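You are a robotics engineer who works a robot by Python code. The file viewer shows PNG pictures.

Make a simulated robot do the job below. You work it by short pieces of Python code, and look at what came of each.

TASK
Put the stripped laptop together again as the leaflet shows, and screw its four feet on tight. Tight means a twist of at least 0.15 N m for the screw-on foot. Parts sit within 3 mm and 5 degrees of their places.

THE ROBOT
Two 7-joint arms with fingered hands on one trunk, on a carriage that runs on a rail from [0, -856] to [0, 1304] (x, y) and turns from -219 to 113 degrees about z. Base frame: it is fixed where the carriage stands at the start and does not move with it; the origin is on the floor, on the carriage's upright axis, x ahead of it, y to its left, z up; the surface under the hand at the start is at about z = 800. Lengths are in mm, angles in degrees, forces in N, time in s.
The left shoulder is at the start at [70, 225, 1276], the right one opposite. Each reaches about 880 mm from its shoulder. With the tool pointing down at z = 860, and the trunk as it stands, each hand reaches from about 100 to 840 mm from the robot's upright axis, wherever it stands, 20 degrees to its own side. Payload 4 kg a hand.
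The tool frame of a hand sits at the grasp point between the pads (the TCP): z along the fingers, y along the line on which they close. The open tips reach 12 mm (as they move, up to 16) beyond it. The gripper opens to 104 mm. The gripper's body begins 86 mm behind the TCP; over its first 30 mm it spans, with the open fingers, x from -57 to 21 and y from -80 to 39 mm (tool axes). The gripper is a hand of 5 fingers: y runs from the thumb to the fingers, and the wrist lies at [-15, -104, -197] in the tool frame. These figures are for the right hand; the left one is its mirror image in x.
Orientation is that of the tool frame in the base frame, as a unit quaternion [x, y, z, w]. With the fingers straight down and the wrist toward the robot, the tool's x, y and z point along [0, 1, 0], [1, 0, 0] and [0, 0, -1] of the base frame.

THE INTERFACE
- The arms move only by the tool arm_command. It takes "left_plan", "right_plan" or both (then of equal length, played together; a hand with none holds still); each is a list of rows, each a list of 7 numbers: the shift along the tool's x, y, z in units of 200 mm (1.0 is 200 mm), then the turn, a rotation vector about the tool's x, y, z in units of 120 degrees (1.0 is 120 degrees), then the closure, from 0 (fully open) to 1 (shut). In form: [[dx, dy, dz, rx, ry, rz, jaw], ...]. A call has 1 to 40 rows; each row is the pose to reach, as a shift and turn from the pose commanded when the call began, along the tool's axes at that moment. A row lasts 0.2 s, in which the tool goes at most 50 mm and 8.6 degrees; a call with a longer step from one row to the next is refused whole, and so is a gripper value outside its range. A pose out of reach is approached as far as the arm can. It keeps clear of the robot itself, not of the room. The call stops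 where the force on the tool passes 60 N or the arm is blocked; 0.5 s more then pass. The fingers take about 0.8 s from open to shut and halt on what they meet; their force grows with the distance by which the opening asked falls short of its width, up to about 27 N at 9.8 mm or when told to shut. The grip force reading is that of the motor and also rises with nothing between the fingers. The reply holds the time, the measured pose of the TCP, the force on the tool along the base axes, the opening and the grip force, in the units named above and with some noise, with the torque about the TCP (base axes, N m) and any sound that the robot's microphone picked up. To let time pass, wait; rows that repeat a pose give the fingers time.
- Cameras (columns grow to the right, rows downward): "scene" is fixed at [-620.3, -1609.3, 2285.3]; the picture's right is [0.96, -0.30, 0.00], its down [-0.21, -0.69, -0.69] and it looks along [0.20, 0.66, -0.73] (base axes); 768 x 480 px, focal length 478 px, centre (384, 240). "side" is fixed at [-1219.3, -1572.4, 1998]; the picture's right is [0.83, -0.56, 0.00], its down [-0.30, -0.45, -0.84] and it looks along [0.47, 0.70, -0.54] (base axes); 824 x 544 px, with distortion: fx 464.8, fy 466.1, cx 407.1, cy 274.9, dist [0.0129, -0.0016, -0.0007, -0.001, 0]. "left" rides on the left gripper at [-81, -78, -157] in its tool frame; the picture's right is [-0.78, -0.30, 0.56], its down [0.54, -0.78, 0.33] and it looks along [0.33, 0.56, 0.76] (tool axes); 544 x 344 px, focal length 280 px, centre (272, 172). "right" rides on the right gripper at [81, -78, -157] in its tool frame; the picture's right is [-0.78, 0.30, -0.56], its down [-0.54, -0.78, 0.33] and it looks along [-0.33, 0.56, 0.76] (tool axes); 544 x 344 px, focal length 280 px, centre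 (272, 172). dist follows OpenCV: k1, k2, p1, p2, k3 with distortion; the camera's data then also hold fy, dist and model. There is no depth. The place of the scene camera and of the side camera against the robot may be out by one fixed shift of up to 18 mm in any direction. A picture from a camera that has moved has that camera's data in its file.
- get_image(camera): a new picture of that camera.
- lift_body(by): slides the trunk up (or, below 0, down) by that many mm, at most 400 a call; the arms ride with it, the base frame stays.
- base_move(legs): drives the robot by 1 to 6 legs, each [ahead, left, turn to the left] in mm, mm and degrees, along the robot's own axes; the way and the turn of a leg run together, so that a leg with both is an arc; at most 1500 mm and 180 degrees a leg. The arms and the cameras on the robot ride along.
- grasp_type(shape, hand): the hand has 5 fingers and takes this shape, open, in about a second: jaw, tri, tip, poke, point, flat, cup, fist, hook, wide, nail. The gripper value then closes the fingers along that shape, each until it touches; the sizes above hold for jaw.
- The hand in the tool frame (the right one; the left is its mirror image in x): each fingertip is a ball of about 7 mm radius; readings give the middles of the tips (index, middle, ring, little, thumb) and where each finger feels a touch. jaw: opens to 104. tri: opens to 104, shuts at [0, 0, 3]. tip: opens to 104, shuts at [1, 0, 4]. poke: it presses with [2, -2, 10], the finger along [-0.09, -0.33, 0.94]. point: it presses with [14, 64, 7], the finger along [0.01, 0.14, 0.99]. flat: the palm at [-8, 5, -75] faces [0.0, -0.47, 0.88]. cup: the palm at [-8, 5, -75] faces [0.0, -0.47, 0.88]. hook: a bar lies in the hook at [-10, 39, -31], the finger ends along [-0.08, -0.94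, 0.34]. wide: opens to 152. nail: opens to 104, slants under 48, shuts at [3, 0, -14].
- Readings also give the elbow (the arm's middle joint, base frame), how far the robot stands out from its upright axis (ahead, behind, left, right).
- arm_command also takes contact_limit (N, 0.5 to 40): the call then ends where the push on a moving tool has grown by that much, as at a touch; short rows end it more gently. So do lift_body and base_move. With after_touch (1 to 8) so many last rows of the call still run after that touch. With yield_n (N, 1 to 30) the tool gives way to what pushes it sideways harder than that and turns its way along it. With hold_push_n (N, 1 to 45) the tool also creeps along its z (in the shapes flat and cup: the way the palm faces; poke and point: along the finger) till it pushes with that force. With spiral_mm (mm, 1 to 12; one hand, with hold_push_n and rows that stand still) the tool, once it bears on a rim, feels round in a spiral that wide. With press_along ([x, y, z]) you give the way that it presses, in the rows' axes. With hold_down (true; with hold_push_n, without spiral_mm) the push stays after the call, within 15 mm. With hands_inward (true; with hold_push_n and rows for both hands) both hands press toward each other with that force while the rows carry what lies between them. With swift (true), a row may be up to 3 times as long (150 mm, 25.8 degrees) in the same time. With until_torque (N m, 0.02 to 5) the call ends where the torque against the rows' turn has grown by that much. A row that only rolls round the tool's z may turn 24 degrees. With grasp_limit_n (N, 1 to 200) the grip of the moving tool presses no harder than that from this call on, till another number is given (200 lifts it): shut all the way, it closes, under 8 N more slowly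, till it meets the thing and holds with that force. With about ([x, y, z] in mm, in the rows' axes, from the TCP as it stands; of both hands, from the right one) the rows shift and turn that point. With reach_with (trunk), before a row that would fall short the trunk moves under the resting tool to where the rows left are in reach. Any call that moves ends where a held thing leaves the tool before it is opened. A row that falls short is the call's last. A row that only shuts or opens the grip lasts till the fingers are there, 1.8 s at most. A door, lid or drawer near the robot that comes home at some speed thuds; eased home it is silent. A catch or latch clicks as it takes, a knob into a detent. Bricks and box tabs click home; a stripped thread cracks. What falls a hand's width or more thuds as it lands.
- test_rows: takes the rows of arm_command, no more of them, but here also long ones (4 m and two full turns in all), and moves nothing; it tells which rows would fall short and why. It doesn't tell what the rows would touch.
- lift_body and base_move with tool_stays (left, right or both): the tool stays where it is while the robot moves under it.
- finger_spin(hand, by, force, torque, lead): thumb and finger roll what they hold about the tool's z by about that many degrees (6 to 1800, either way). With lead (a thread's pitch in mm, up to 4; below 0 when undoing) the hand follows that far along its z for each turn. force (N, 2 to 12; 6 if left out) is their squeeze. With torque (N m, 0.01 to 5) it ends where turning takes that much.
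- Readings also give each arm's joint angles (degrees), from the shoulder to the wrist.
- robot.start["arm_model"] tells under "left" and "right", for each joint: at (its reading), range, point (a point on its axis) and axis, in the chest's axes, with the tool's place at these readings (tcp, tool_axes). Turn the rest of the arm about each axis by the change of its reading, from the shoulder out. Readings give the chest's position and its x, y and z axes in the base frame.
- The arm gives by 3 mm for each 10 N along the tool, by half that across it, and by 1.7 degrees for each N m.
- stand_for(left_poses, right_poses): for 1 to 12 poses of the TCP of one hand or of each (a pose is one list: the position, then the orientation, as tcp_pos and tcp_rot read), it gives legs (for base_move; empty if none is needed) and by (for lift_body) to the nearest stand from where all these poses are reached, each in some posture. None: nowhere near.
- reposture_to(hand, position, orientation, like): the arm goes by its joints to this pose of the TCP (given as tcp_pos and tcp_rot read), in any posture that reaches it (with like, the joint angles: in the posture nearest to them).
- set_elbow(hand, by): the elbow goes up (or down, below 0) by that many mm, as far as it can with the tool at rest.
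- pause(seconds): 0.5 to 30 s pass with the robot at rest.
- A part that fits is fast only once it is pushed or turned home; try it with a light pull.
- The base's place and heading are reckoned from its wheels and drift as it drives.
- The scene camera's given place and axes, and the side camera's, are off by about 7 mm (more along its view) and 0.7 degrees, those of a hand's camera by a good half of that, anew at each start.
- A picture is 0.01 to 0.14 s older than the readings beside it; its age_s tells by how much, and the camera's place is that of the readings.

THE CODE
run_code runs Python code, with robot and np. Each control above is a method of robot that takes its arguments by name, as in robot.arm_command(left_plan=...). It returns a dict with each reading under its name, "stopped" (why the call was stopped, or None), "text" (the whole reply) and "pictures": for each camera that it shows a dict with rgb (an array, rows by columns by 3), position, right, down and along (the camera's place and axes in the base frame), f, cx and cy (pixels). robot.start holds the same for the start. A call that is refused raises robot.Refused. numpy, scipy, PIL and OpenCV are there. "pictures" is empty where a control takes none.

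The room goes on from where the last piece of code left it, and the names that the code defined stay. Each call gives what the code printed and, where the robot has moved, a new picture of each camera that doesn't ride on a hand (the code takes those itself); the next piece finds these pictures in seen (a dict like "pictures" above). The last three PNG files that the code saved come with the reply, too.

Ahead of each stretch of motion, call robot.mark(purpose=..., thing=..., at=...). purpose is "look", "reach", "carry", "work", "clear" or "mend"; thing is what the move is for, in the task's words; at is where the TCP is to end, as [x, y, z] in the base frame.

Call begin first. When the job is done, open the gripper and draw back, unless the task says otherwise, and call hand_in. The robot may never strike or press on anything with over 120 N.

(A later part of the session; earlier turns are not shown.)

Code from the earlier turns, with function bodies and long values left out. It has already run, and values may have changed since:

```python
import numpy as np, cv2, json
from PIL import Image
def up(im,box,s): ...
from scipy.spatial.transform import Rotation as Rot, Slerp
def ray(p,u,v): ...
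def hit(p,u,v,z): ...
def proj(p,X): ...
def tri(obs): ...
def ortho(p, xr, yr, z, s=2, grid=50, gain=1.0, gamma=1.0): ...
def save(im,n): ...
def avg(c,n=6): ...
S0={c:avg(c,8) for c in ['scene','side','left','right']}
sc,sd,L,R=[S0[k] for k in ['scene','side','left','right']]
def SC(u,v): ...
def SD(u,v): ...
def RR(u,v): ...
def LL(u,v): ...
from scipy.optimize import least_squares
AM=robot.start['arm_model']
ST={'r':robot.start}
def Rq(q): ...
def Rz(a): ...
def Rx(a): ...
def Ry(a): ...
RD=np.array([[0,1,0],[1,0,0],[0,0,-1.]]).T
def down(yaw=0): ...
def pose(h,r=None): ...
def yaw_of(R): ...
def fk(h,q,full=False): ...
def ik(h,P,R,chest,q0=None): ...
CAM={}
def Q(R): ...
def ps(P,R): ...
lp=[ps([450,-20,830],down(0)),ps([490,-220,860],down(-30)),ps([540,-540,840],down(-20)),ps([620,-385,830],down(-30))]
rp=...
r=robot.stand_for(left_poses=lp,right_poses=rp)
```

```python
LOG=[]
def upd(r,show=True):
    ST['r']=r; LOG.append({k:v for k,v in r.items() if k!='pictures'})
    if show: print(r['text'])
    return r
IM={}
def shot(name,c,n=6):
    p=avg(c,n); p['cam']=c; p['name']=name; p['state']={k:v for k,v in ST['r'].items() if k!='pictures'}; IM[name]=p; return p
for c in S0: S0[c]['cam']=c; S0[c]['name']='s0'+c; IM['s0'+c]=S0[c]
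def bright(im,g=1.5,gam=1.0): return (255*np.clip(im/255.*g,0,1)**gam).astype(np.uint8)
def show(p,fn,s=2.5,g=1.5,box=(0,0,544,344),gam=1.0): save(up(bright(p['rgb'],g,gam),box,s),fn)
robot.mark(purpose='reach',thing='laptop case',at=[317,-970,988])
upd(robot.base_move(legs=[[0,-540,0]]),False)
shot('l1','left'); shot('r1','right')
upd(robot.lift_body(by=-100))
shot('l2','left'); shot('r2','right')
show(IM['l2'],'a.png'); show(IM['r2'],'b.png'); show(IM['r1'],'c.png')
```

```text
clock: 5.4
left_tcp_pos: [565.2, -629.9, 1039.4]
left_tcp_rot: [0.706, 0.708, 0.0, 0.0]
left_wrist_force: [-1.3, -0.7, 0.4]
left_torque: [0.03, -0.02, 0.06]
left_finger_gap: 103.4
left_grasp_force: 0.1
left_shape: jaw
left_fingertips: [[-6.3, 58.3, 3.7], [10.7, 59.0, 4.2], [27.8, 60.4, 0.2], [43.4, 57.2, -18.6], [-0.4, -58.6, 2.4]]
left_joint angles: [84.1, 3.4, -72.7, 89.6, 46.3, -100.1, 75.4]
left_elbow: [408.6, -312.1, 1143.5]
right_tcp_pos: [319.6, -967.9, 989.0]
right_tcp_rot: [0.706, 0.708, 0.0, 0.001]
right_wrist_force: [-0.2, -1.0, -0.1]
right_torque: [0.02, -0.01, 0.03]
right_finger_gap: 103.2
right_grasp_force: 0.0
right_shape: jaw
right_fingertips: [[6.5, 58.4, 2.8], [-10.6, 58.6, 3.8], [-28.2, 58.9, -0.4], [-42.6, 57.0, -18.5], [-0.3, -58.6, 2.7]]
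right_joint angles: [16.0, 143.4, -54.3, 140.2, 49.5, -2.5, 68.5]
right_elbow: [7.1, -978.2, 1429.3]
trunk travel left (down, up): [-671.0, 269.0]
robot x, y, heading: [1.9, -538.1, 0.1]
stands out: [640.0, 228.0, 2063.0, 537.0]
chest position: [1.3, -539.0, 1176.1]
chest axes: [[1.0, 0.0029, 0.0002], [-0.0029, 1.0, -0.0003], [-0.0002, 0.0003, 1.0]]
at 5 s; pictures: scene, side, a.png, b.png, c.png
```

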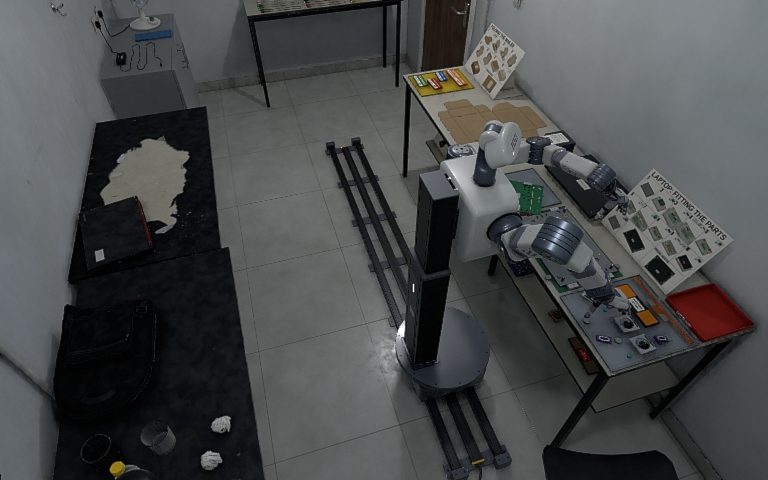

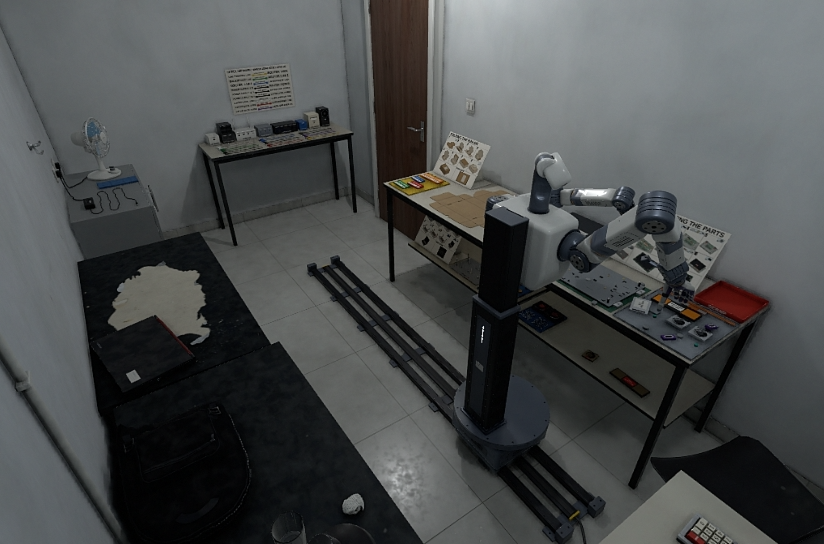

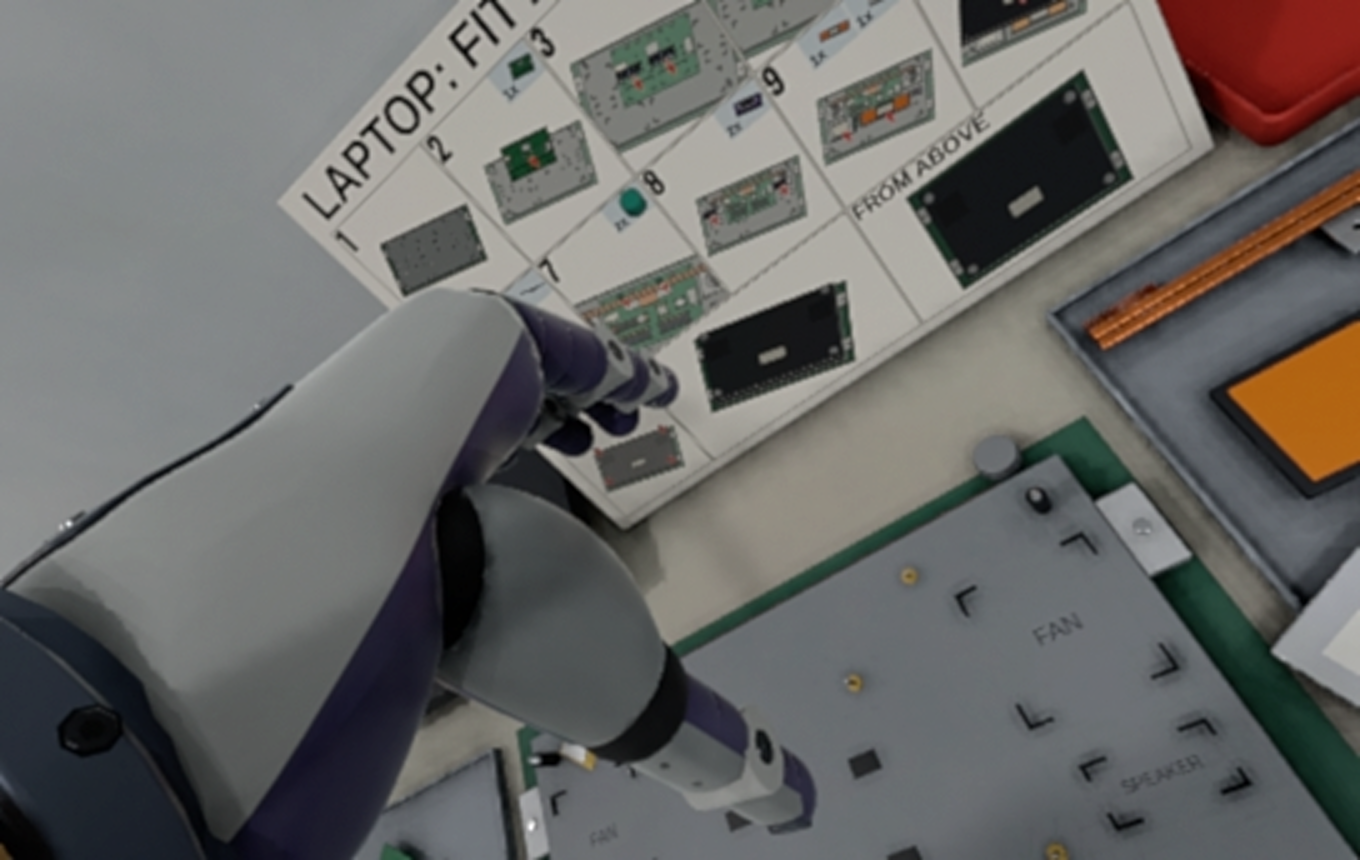

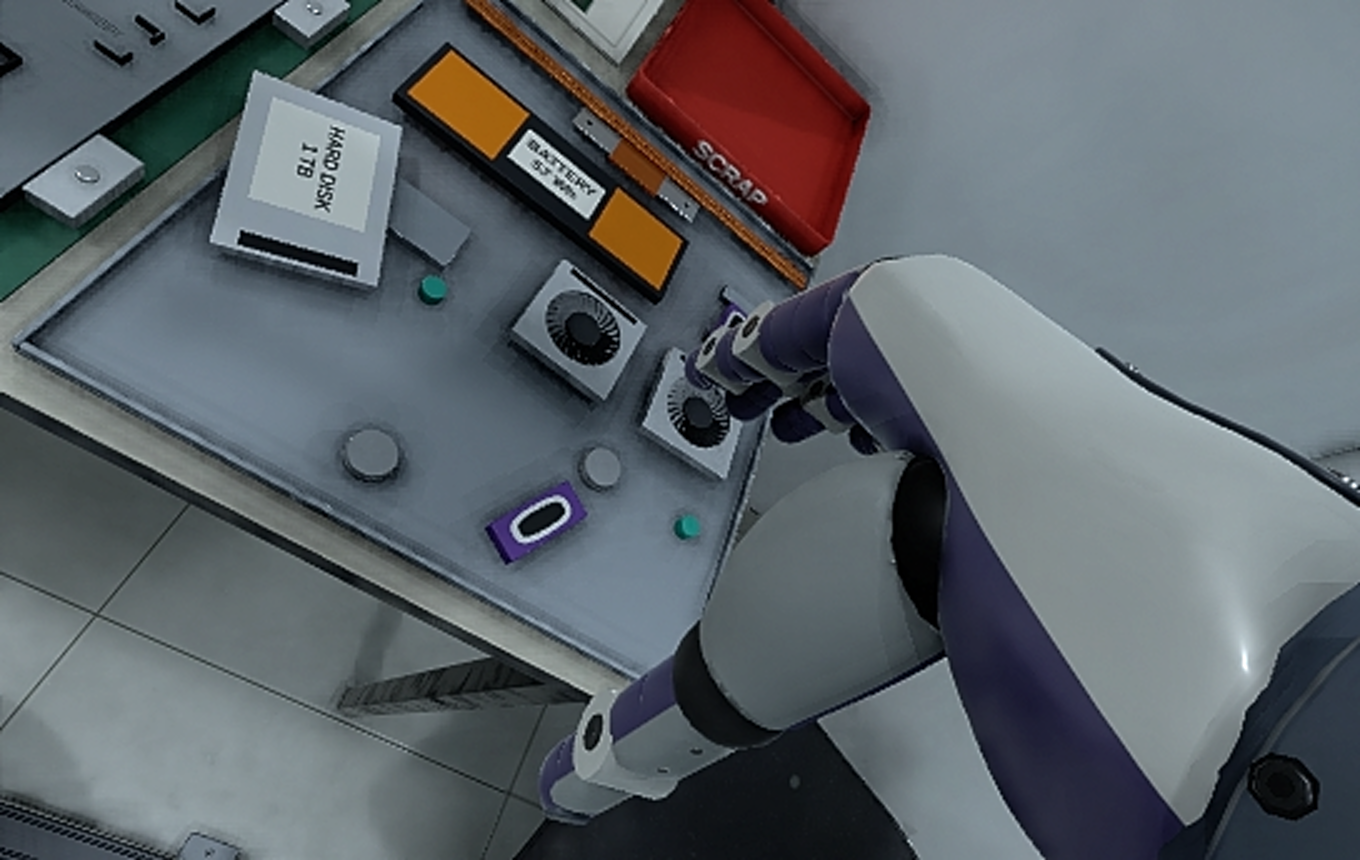

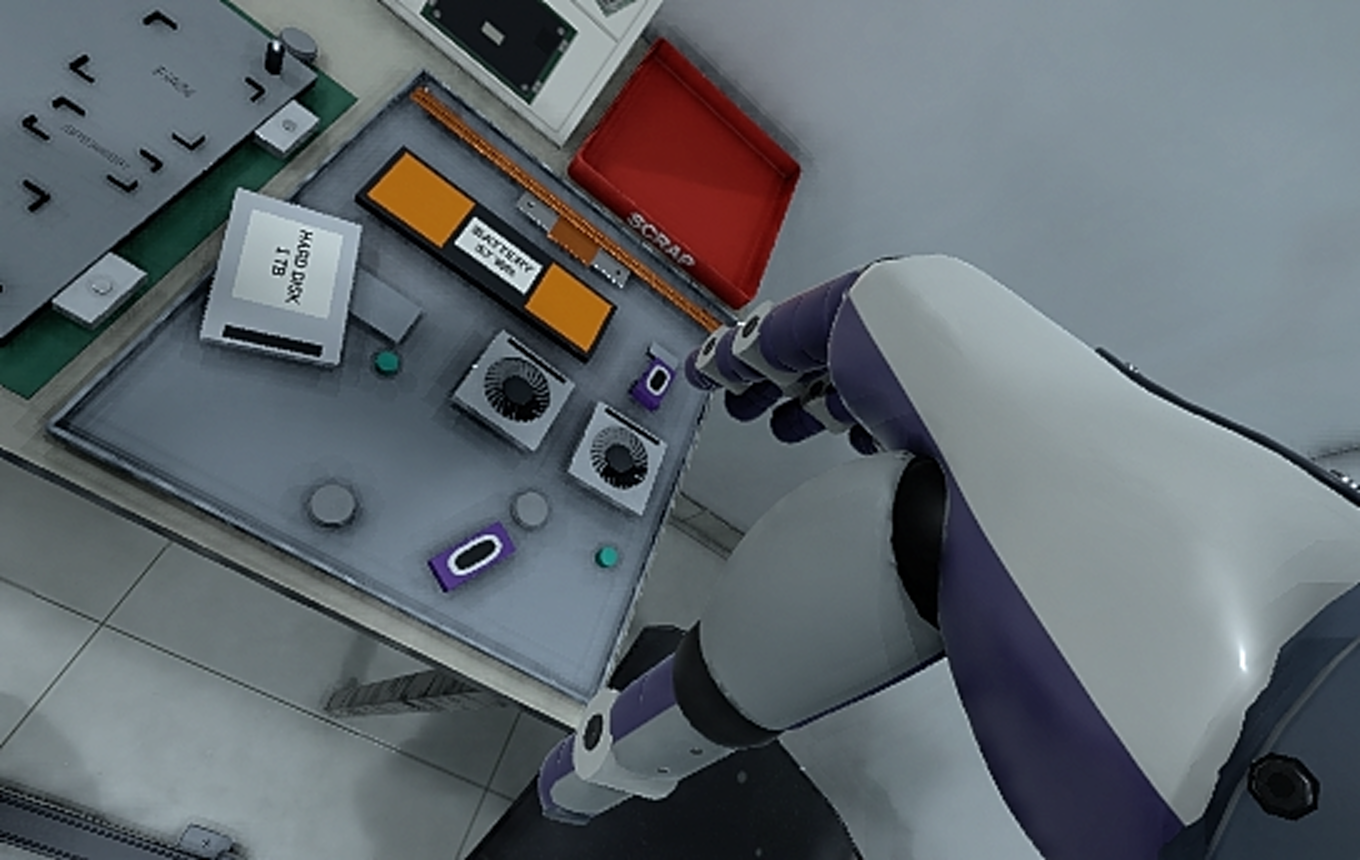

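```python
def U(n,u,v,s=2.5,o=(0,0)): return (IM[n],o[0]+(u+.5)/s-.5,o[1]+(v+.5)/s-.5)
print('BL',tri([U('l2',624,530),RR(535,188)]))
print('BR',tri([U('l2',1214,147),U('r1',560,148),U('r2',617,66)]))
print('TL',tri([U('l2',276,201),SC(778,193),SD(802,105)]))
print('tray corner',tri([U('l2',1047,315),U('r1',425,68)]))
print('mat corner',tri([U('l2',1086,417),U('r1',358,100)]))
print('clamp screw',tri([U('l2',1142,526),U('r1',289,125),U('r2',315,9)]))
show(IM['l1'],'a.png')
```

```text
BL (array([ 733.4 , -460.85,  803.68]), [[-2.0, -1.2], [-0.5, 1.9]])
BR (array([ 715.96, -877.38,  824.55]), [[-0.5, 0.8], [0.0, 0.4], [0.6, -0.5]])
TL (array([ 904.31, -448.13, 1060.68]), [[-2.3, 0.0], [1.4, 1.6], [-1.2, -0.5]])
tray corner (array([ 679.77, -768.55,  835.19]), [[0.1, -0.3], [-0.2, 0.0]])
mat corner (array([ 623.82, -752.47,  826.26]), [[-0.3, 1.0], [0.7, -0.0]])
clamp screw (array([ 564.12, -739.99,  832.94]), [[-1.3, 2.6], [1.2, 0.8], [1.4, -0.6]])
at 5 s; pictures: a.png
```

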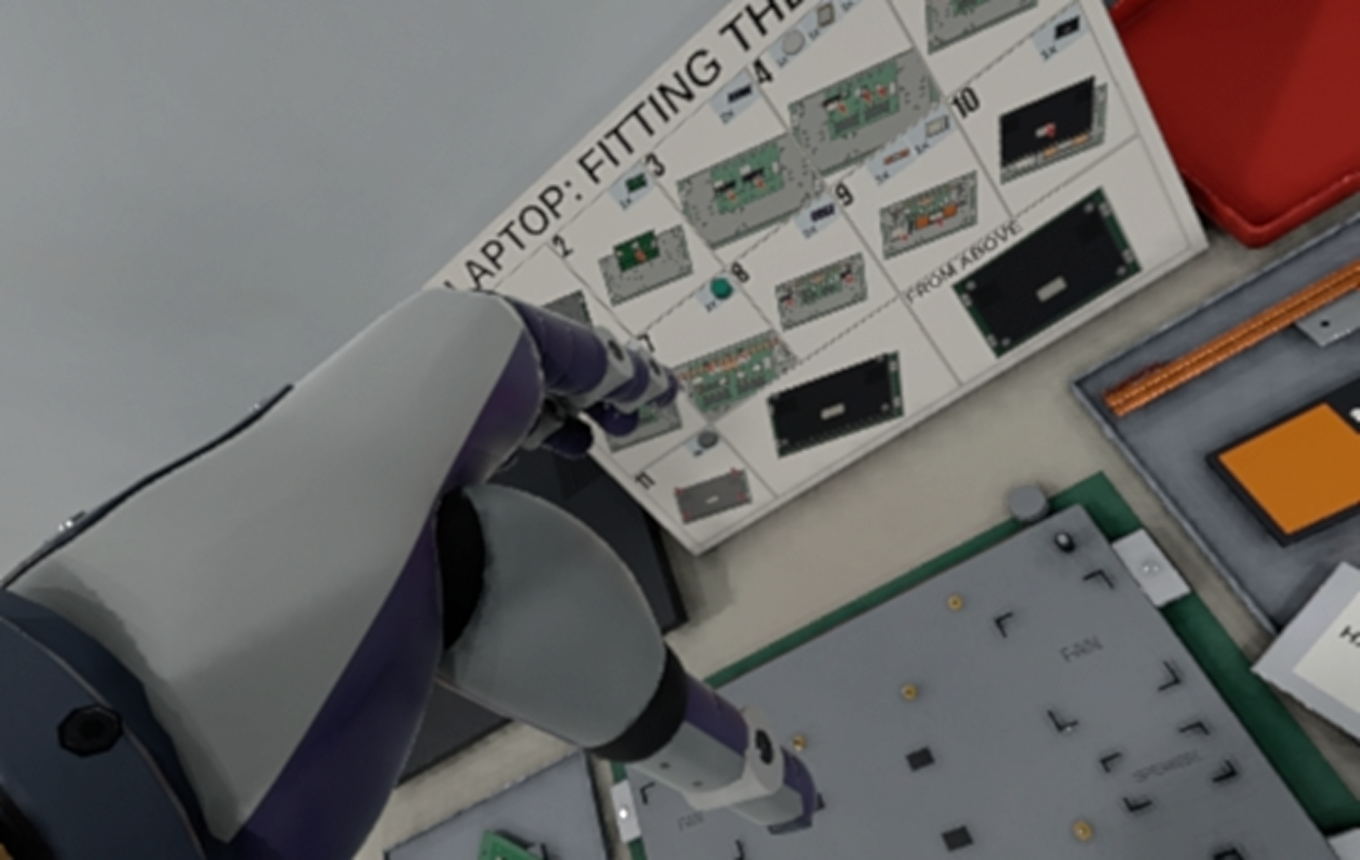

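```python
HM=np.array([(685,365),(720,325),(865,262),(935,255),(1100,350),(1360,485),(1360,860),(1010,860),(945,660),(760,745),(670,800),(580,825),(538,790),(570,720),(675,660),(700,620),(760,510),(870,455),(775,440),(725,410)])/2.5
MASK={'right':np.ones((344,544),np.uint8)}; cv2.fillPoly(MASK['right'],[HM.astype(np.int32)],0); MASK['right'][[0,-1]]=0; MASK['right'][:,[0,-1]]=0
MASK['left']=MASK['right'][:,::-1].copy()
DT={h:cv2.distanceTransform(MASK[h],cv2.DIST_L2,3)-cv2.distanceTransform(1-MASK[h],cv2.DIST_L2,3) for h in MASK}
def campose(h,P,R):
    t,C=CAM[h]; M=R@C
    return dict(position=P+R@t,right=M[:,0],down=M[:,1],along=M[:,2],f=279.5,cx=272.,cy=172.)
def margin(h,uv):
    u=np.clip(uv[...,0],0,543); v=np.clip(uv[...,1],0,343)
    from scipy.ndimage import map_coordinates
    return map_coordinates(DT[h],[v.ravel(),u.ravel()],order=1).reshape(u.shape)-np.abs(uv[...,0]-u)-np.abs(uv[...,1]-v)
LB=np.array([735,-460,804.]); LU=np.array([0,-420.,0]); LV=np.array([165,0,259.]); LN=np.cross(LU,LV); LN/=np.linalg.norm(LN); print(LN)
def lp_(a,b): return LB+a*LU+b*LV
HP=np.array([[6,66,11],[-35,68,8],[-50,62,-12],[0,-66,10],[24,74,-40],[-58,70,-50],[81,-78,-157],[110,-60,-130],[24,40,-110]],float)
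def chest(): return np.array(ST['r']['chest position'])
from scipy.optimize import minimize
def bestview(cells,Rref,x0):
    pts=np.array([lp_(a,b) for a in np.linspace(*cells[0],4) for b in np.linspace(*cells[1],4)])
    def cost(x,pr=False):
        P=x[:3]*100; R=Rot.from_rotvec(x[3:]).as_matrix()@Rref; c=campose('right',P,R)
        uv=proj(c,pts); m=margin('right',uv)
        J=np.stack([proj(c,pts+LU/420)-uv,proj(c,pts+LV/307)-uv],-1); sv=np.linalg.svd(J,compute_uv=False)[:,-1]
        cl=((P+HP@R.T-LB)@LN).min()
        if pr: print('res',sv.min(),sv.mean(),'margin',m.min(),'clear',cl,'rot',np.degrees(np.linalg.norm(x[3:])),P)
        return -sv.mean()-0.5*sv.min()+0.02*np.maximum(5-m,0).sum()+0.1*max(35-cl,0)+0.15*np.sum(x[3:]**2)
    best=min((minimize(cost,np.r_[np.array(x0)/100+np.random.randn(3)*.3,np.random.randn(3)*.3],method='Nelder-Mead',options=dict(maxiter=1500)) for i in range(8)),key=lambda s:s.fun)
    cost(best.x,True); return best.x[:3]*100,Rot.from_rotvec(best.x[3:]).as_matrix()@Rref
Rref=Ry(-25)@down(20)
V1=bestview([(0.42,0.97),(0.36,0.88)],Rref,[700,-760,1000])
V2=bestview([(0.05,0.6),(0.36,0.88)],Rref,[700,-620,1000])
for P_,R_ in [V1,V2]: print(P_,R_, ik('right',P_,R_,chest(),[30,60,-50,100,40,0,60]))
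```

```text
[-0.84  0.    0.54]
res 1.0375942730083207 1.1270642642141446 margin 5.257895469665527 clear 35.00005688241265 rot 38.363938810609405 [ 835.14 -786.13 1112.29]
res 0.9099558948051286 1.1005265432454914 margin 4.99978494644165 clear 43.37875510806557 rot 23.260257419275952 [ 796.25 -665.35 1061.71]
[ 835.14 -786.13 1112.29] [[-0.59  0.63  0.5 ]
 [ 0.55  0.77 -0.32]
 [-0.59  0.09 -0.8 ]] (array([ 87.1 ,  25.5 , -59.97,  49.26,  64.03, -55.69, -41.56]), np.float64(0.001064542649013242))
[ 796.25 -665.35 1061.71] [[-0.41  0.77  0.5 ]
 [ 0.77  0.58 -0.27]
 [-0.49  0.28 -0.82]] (array([ 82.69,  25.03, -72.19,  71.57,  40.13, -53.45,  10.12]), np.float64(0.0004353202003273897))
at 5 s; pictures: none, as the robot has not moved
```

```python
def bestview(cells,Rref,x0,w=0.05,n=14,clear=30):
    pts=np.array([lp_(a,b) for a in np.linspace(*cells[0],4) for b in np.linspace(*cells[1],4)])
    def cost(x,pr=False):
        P=x[:3]*100; R=Rot.from_rotvec(x[3:]).as_matrix()@Rref; c=campose('right',P,R)
        uv=proj(c,pts); m=margin('right',uv)
        J=np.stack([proj(c,pts+LU/420)-uv,proj(c,pts+LV/307)-uv],-1); sv=np.linalg.svd(J,compute_uv=False)[:,-1]
        H=P+HP@R.T; cl=((H-LB)@LN).min()
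        if pr: print('res',sv.min(),sv.mean(),'margin',m.min(),'clear',cl,'rot',np.degrees(np.linalg.norm(x[3:])),P,'zmin',H[:,2].min())
        return -sv.mean()-0.5*sv.min()+0.005*np.maximum(3-m,0).sum()+0.03*max(clear-cl,0)+w*np.sum(x[3:]**2)+0.03*max(880-H[:,2].min(),0)
    out=[]
    for i in range(n):
        s=minimize(cost,np.r_[np.array(x0)/100+np.random.randn(3)*.3,np.random.randn(3)*.5],method='Powell',options=dict(maxfev=1500))
        s=minimize(cost,s.x,method='Nelder-Mead',options=dict(maxiter=800)); out.append(s)
    out.sort(key=lambda s:s.fun)
    for s in out[:3]: cost(s.x,True)
    best=out[0]; return best.x[:3]*100,Rot.from_rotvec(best.x[3:]).as_matrix()@Rref
V1=bestview([(0.42,0.97),(0.36,0.88)],Rref,[700,-760,1000],n=8)
V2=bestview([(0.22,0.72),(0.36,0.88)],Rref,[700,-620,1000],n=8)
for P_,R_ in [V1,V2]: print(P_,R_, ik('right',P_,R_,chest(),[30,60,-50,100,40,0,60]))
```

```text
res 0.0 17772.29927233504 margin -640866.8885399663 clear 940.4514669520524 rot 92.60721327527493 [   97.89 -1367.31  1597.88] zmin 1578.9380660588147
res 0.9709083255049886 1.1392917002565526 margin 2.9996769428253174 clear 30.00006725519576 rot 46.473334807857064 [ 737.44 -837.57  952.15] zmin 920.7872054993048
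res 1.0048389996494658 1.0716436027876277 margin -1.7386394739151 clear 30.001416360828074 rot 6.9693278421569405 [ 799.7  -841.63 1053.95] zmin 1021.555525971129
res 1.036025486259761 1.238211238704221 margin 3.0022058486938477 clear 30.00244879785666 rot 40.82935022084391 [ 829.31 -701.44 1078.3 ] zmin 1059.997540505793
res 0.9176660431241026 1.2140249026672754 margin 1.0311592817306519 clear 29.999899626148736 rot 50.160098721225296 [ 822.6  -670.71 1057.15] zmin 1042.7079466339737
res 0.9565457803635402 1.1147679514532984 margin 3.0027785301208496 clear 29.99993475832405 rot 5.838385982351919 [ 790.53 -736.51 1034.49] zmin 1001.6505734437766
[   97.89 -1367.31  1597.88] [[ 0.95  0.31  0.03]
 [ 0.31 -0.94 -0.13]
 [-0.01  0.14 -0.99]] (array([  5.24, 139.39,  53.97,   6.96,  44.59, -85.27, -10.86]), np.float64(75.52906852865098))
[ 829.31 -701.44 1078.3 ] [[-0.49  0.61  0.62]
 [ 0.54  0.77 -0.34]
 [-0.69  0.17 -0.71]] (array([ 85.42,  25.95, -74.47,  64.03,  49.04, -44.37, -15.73]), np.float64(0.0006761564950324111))
at 5 s; pictures: none, as the robot has not moved
```

```python
from scipy.ndimage import gaussian_filter1d
JAW={'left':0.,'right':0.}
def dense(h,wps,v,w,blend,start=None):
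    P0,R0=start if start is not None else pose(h)
    Ps=[P0]; Rs=[R0]; Js=[JAW[h]]
    for wp in wps:
        Ps.append(np.array(wp[0],float)); Rs.append(Rs[-1] if len(wp)<2 or wp[1] is None else wp[1]); Js.append(Js[-1] if len(wp)<3 or wp[2] is None else wp[2])
    T=[0]
    for i in range(1,len(Ps)):
        vv=wps[i-1][3] if len(wps[i-1])>3 else v
        T.append(T[-1]+max(np.linalg.norm(Ps[i]-Ps[i-1])/vv,np.degrees(Rot.from_matrix(Rs[i]@Rs[i-1].T).magnitude())/w,abs(Js[i]-Js[i-1])*3,1e-3))
    T=np.array(T); dt=0.05; sg=blend/dt; pad=2.0*blend
    t=np.arange(-pad-4*blend,T[-1]+pad+4*blend,dt); tc=np.clip(t,0,T[-1])
    X=np.stack([np.interp(tc,T,[p[k] for p in Ps]) for k in range(3)],1)
    q=Slerp(T,Rot.from_matrix(Rs))(tc).as_quat()
    for i in range(1,len(q)):
        if q[i]@q[i-1]<0: q[i]*=-1
    A=np.c_[X,q,np.interp(tc,T,Js)]
    if sg>0: A=gaussian_filter1d(A,sg,axis=0,mode='nearest')
    return t,A,-pad*.6,T[-1]+pad*.6,(Ps[-1],Rs[-1],Js[-1]),(P0,R0)
def torow(P0,R0,P,R,j): return list(map(float,np.r_[R0.T@(P-P0)/200,np.degrees(Rot.from_matrix(R0.T@R).as_rotvec())/120,np.clip(j,0,1)]))
def plans(left=None,right=None,v=42,w=7.5,blend=0.8,hold=0,nmin=1):
    D={h:dense(h,wp,v,w,blend) for h,wp in (('left',left),('right',right)) if wp}
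    n=max(nmin,max(int(np.ceil(d[3]-d[2])) for d in D.values())); out={}
    for h,(t,A,a,b,end,(P0,R0)) in D.items():
        rows=[]
        for i in range(1,n):
            x=np.array([np.interp(a+(b-a)*i/n,t,A[:,k]) for k in range(8)])
            rows.append(torow(P0,R0,x[:3],Rq(x[3:7]),x[7]))
        rows+= [torow(P0,R0,*end)]*(1+hold); out[h+'_plan']=rows
    return out
def brief(r,hs=('left','right')):
    s='t=%.1f stopped=%s'%(r['clock'],r['stopped'])
    for h in hs:
        P,R=pose(h,r); s+='\n %s %s yaw %.1f tilt %.1f F %s T %s gap %.1f grip %.1f q %s'%(h,P,yaw_of(R),np.degrees(np.arccos(np.clip(-R[2,2],-1,1))),r[h+'_wrist_force'],r[h+'_torque'],r[h+'_finger_gap'],r[h+'_grasp_force'],np.round(r[h+'_joint angles']).astype(int).tolist())
    known=('clock','left_tcp','right_tcp','left_wrist','right_wrist','left_torque','right_torque','left_finger_gap','right_finger_gap','left_grasp','right_grasp','left_shape','right_shape','left_fingertips','right_fingertips','left_joint','right_joint','left_elbow','right_elbow','trunk travel','robot x','stands out','chest ')
    for l in r['text'].split('\n'):
        if not l.startswith(known): s+='\n  | '+l
    print(s)
def send(pl,quiet=False,**kw):
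    r=robot.arm_command(**pl,**kw); upd(r,False)
    for k in pl: JAW[k[:-5]]=pl[k][-1][6]
    if not quiet: brief(r,[k[:-5] for k in pl])
    return r
def go(left=None,right=None,v=42,w=7.5,blend=0.8,hold=0,nmin=1,quiet=False,**kw):
    return send(plans(left,right,v,w,blend,hold,nmin),quiet,**kw)
def test(left=None,right=None,**kw):
    pl=plans(left,right,**kw); r=robot.test_rows(**pl); print(len(list(pl.values())[0]),'rows:',r['text']); return r
Rleaf=Ry(-25)@down(20)
for P_ in [np.array([790,-842,1054.]),np.array([783,-700,1038.])]: print(((P_+HP@Rleaf.T-LB)@LN).min())
lw=[([490,-400,985],down(0))]; rw=[([520,-940,975],down(10))]
test(lw,rw)
robot.mark(purpose='look',thing='leaflet',at=[790,-842,1054])
go(lw,rw)
shot('l3','left'); shot('r3','right')
show(IM['l3'],'a.png'); show(IM['r3'],'b.png')
```

```text
40.42543847218518
37.73244161078359
8 rows: every row is in reach
left fingertips at the last pose, as now bent (base frame): [[547.0, -406.0, 982.0], [548.0, -389.0, 981.0], [549.0, -372.0, 985.0], [546.0, -357.0, 1004.0], [430.0, -400.0, 984.0]]
right fingertips at the last pose, as now bent (base frame): [[576.0, -924.0, 971.0], [580.0, -941.0, 970.0], [583.0, -958.0, 974.0], [583.0, -973.0, 993.0], [462.0, -951.0, 972.0]]
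t=7.5 stopped=None
 left [ 488.8 -399.9  984.9] yaw 0.2 tilt 0.0 F [-0.2, -0.5, -0.4] T [-0.01, 0.03, 0.03] gap 103.6 grip 0.0 q [76, 47, -74, 129, 50, -93, 76]
 right [ 520.4 -939.8  973.8] yaw 9.7 tilt 0.3 F [-0.3, -0.4, -0.1] T [0.01, 0.03, 0.0] gap 103.9 grip 0.0 q [-27, 147, -16, 111, 56, 7, 80]
  | left joints allow a turn about the tool's z of: [240.0, -100.0]
  | right joints allow a turn about the tool's z of: [160.0, -360.0]
at 7 s; pictures: scene, side, a.png, b.png
```

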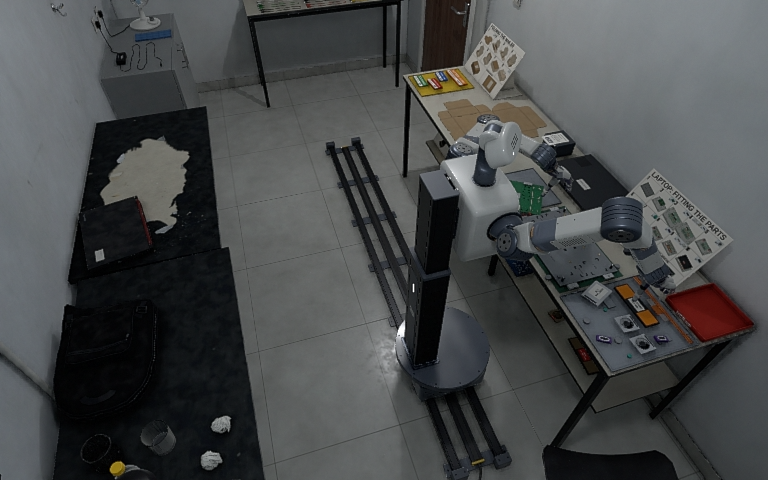

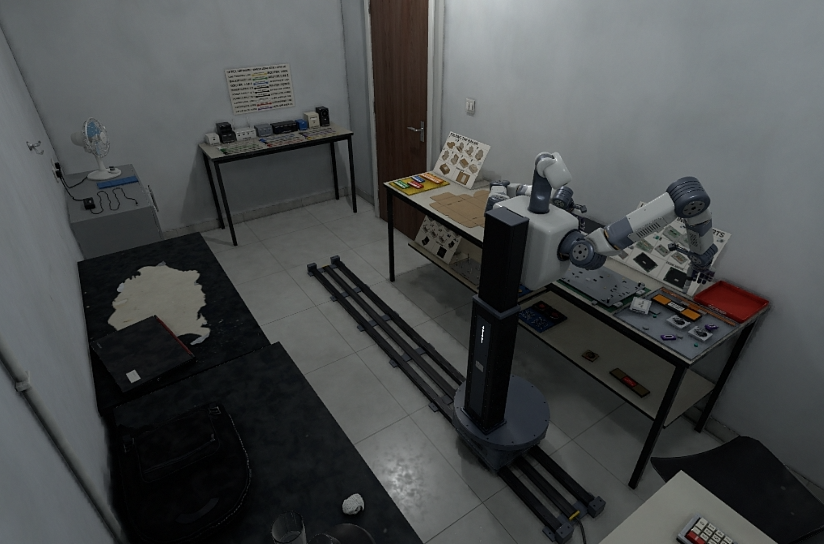

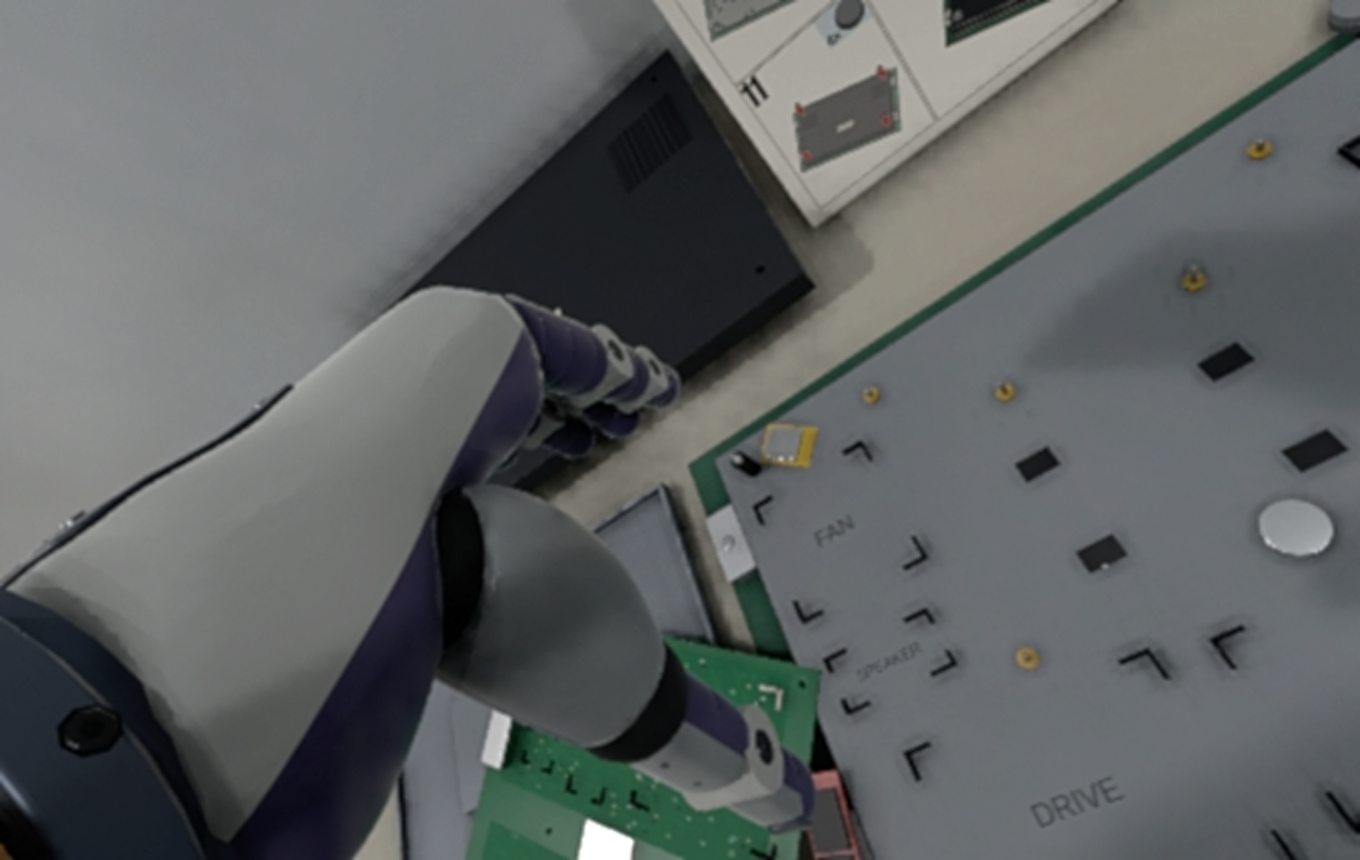

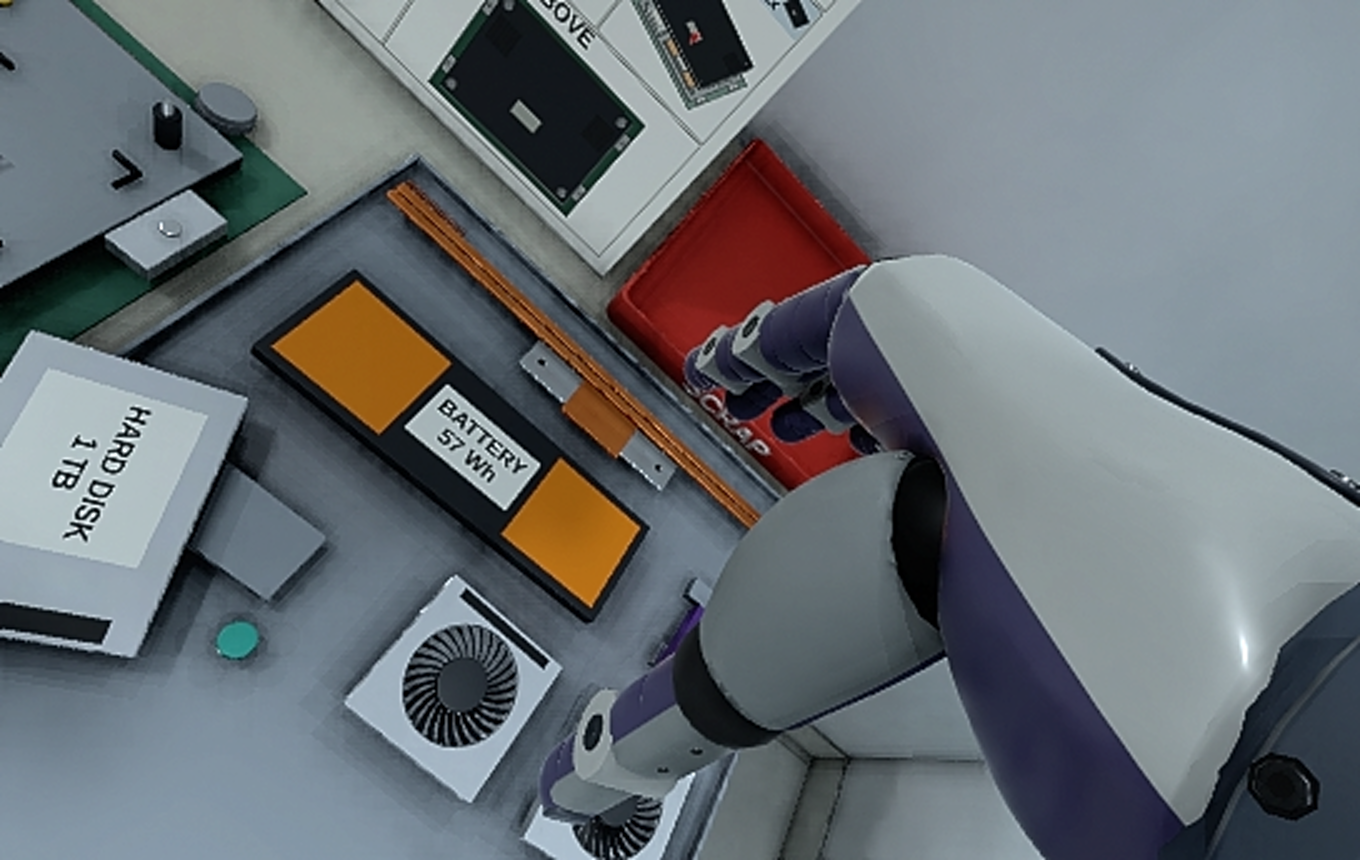

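```python
lw=[([430,-70,960],down(0))]; rw=[([790,-842,1054],Rleaf)]
t=test(lw,rw)
go(lw,rw)
shot('l4','left'); shot('r4','right',12)
show(IM['l4'],'a.png'); show(IM['r4'],'b.png',s=3,g=1.3)
```

```text
10 rows: every row is in reach
left fingertips at the last pose, as now bent (base frame): [[489.0, -76.0, 958.0], [490.0, -59.0, 957.0], [491.0, -42.0, 961.0], [488.0, -27.0, 980.0], [372.0, -70.0, 959.0]]
right fingertips at the last pose, as now bent (base frame): [[837.0, -815.0, 1073.0], [844.0, -831.0, 1075.0], [848.0, -847.0, 1081.0], [843.0, -861.0, 1100.0], [739.0, -861.0, 1028.0]]
t=10.1 stopped=None
 left [430.4 -68.1 961.2] yaw 0.1 tilt 0.0 F [0.4, 0.5, 0.6] T [0.04, 0.01, 0.0] gap 103.6 grip 0.2 q [66, 103, -73, 120, 77, -47, 24]
 right [ 789.  -840.6 1053.4] yaw 22.2 tilt 24.8 F [-0.2, -0.4, -0.1] T [0.07, -0.01, 0.0] gap 103.9 grip 0.1 q [-58, 147, 29, 69, -28, 5, 151]
  | left joints allow a turn about the tool's z of: [190.0, -140.0]
  | right joints allow a turn about the tool's z of: [0.0, -10.0]
at 10 s; pictures: scene, side, a.png, b.png
```

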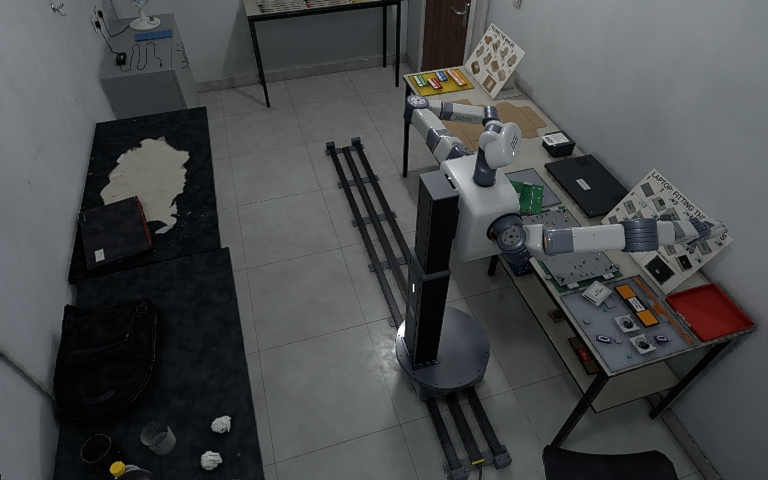

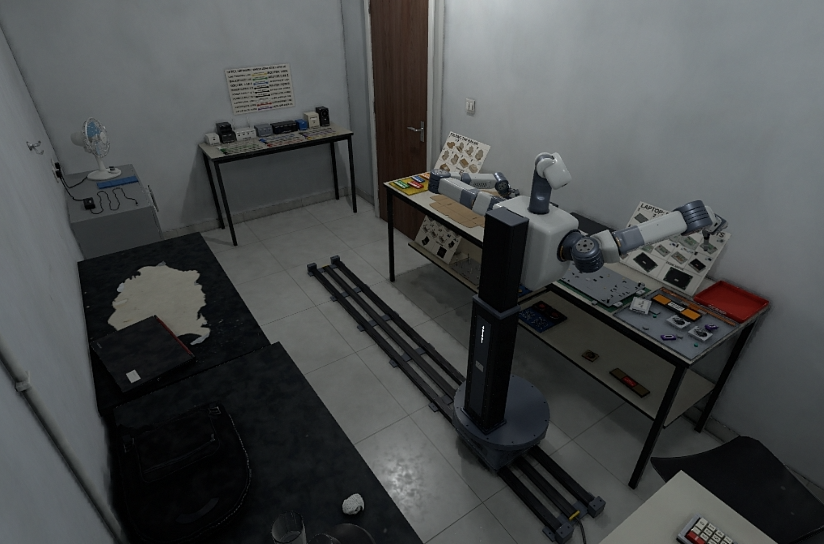

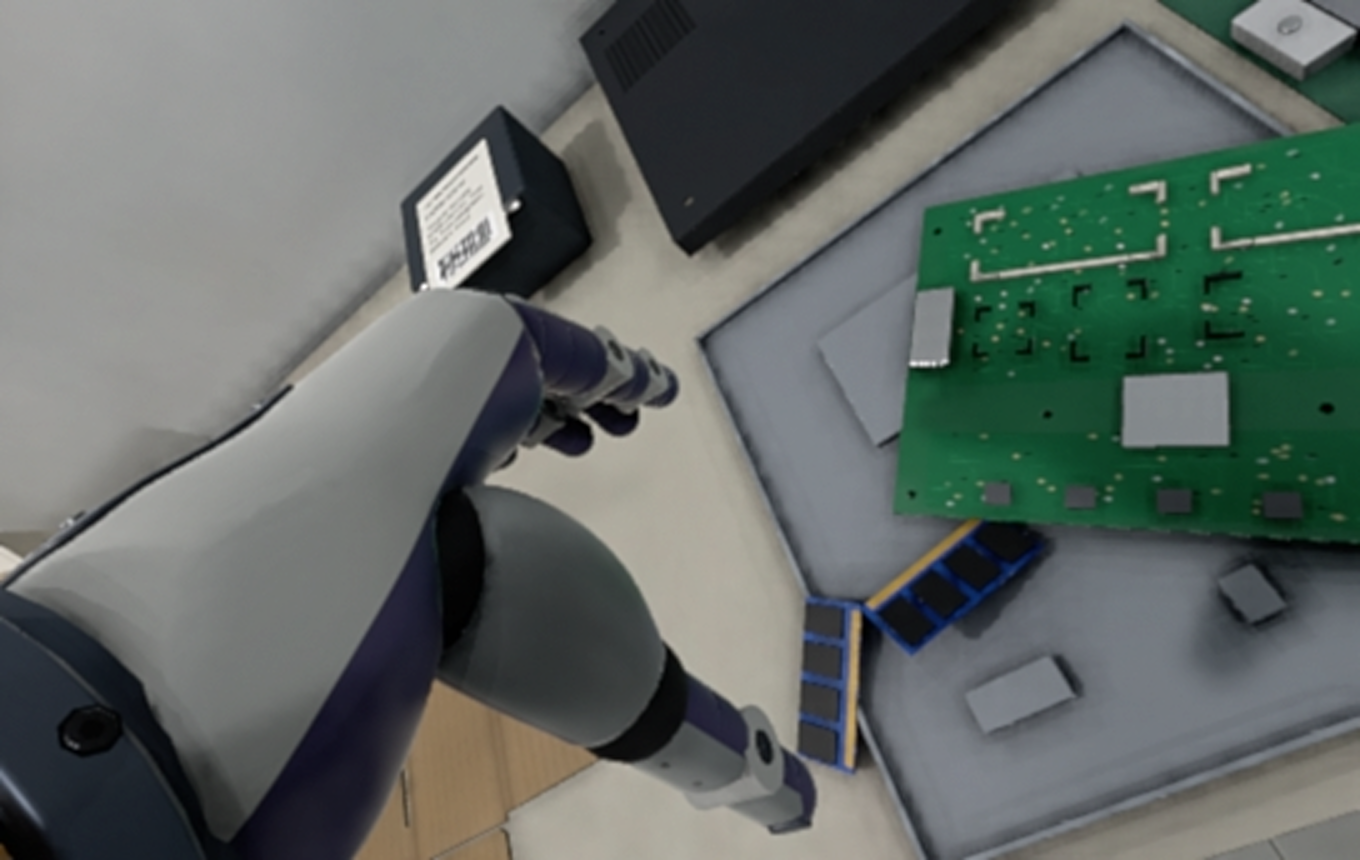

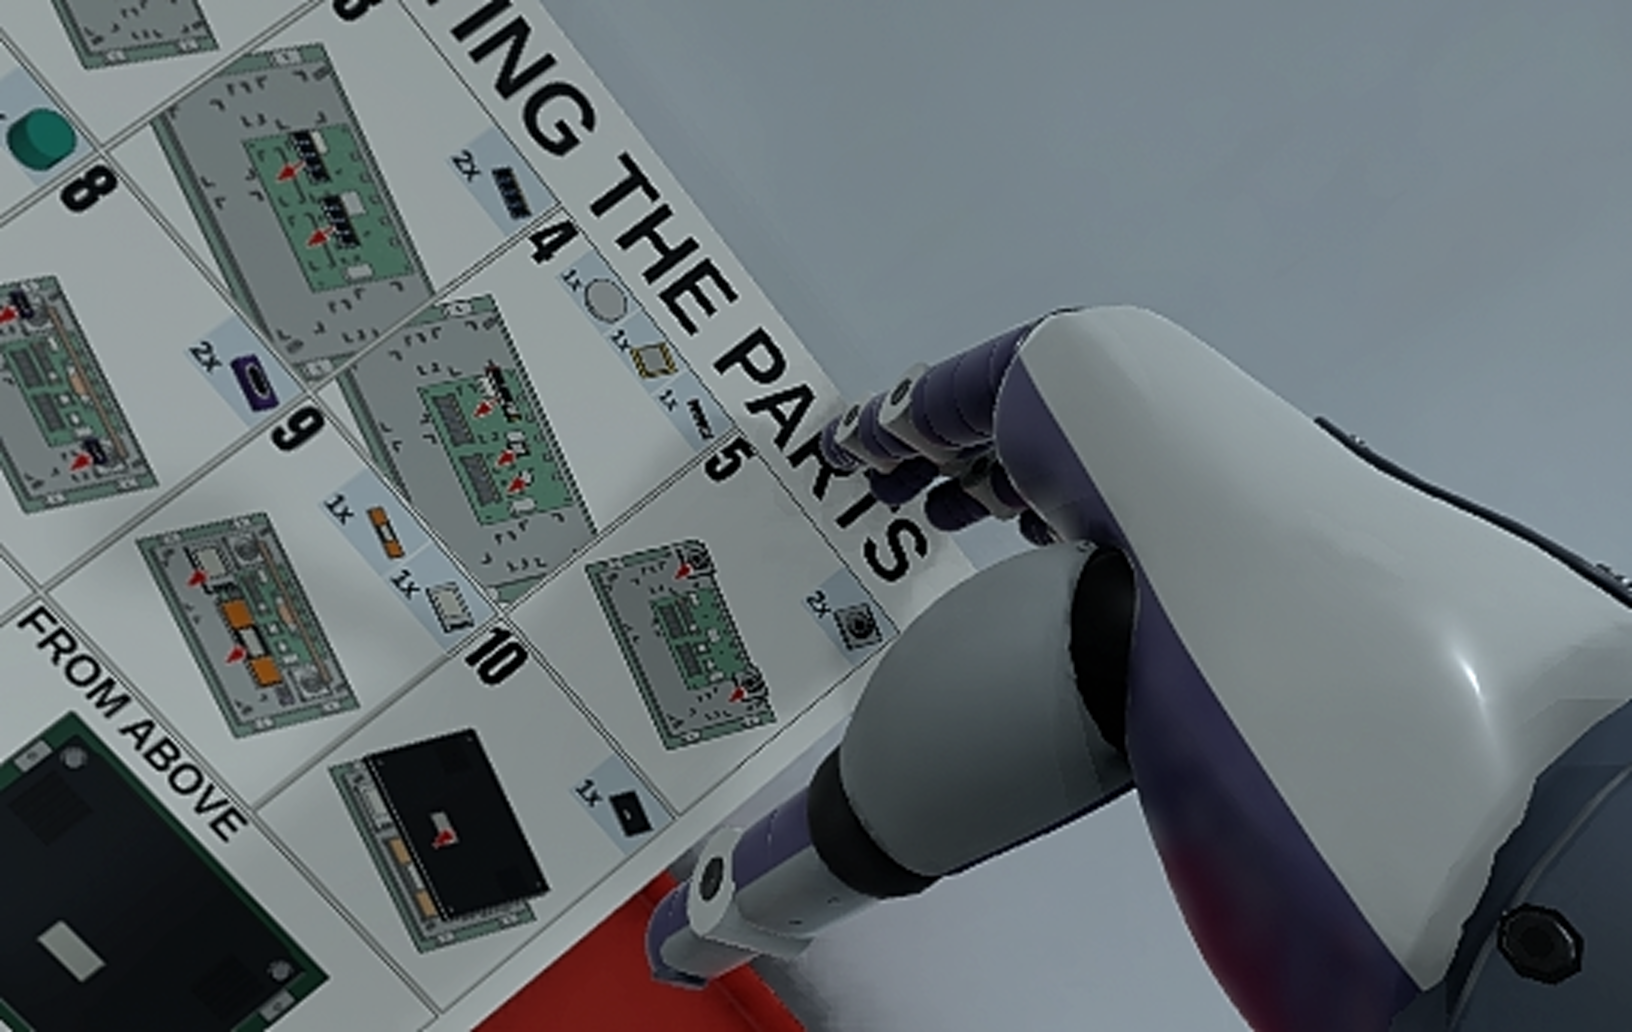

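```python
rw=[([783,-690,1038],Rleaf)]
t=test(None,rw)
robot.mark(purpose='look',thing='leaflet',at=[783,-690,1038])
go(None,rw)
shot('r5','right',12)
def leafview(p,ar,br,s=6,g=1.5):
    a=np.arange(ar[0]*420,ar[1]*420,1/s)/420; b=np.arange(br[1]*307,br[0]*307,-1/s)/307
    X=LB+a[None,:,None]*LU+b[:,None,None]*LV
    uv=proj(p,X).astype(np.float32)
    return bright(cv2.remap(p['rgb'],uv[...,0],uv[...,1],cv2.INTER_LANCZOS4),g)
save(leafview(IM['r4'],(0.36,1.0),(0.3,0.95)),'a.png')
save(leafview(IM['r5'],(0.0,0.64),(0.3,0.95)),'b.png')
```

```text
6 rows: right hand would fall short: row 2, 3, 4, 5, 6 (row 2: joint 2, 7 at its end (1 is at the shoulder); short by 28.0 mm and 0.0 degrees; another posture of the arm reaches the last pose; with reach_with the robot looks for a place from which the rows are in reach)
right fingertips at the last pose, as now bent (base frame): [[832.0, -665.0, 1058.0], [838.0, -680.0, 1060.0], [842.0, -696.0, 1066.0], [837.0, -711.0, 1085.0], [734.0, -710.0, 1013.0]]
t=10.7 stopped=None
 right [ 788.4 -830.9 1051.8] yaw 22.4 tilt 24.9 F [-0.8, -0.4, -0.8] T [0.01, 0.02, -0.01] gap 103.9 grip 0.0 q [-58, 148, 30, 70, -45, 4, 168]
  | right hand out of reach, approached as far as the arm can: row 2 (row 2: joint 2, 7 at its end (1 is at the shoulder); short by 28.0 mm and 0.0 degrees)
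  | right joints allow a turn about the tool's z of: [0.0, 0.0]
at 11 s; pictures: scene, side, a.png, b.png
```

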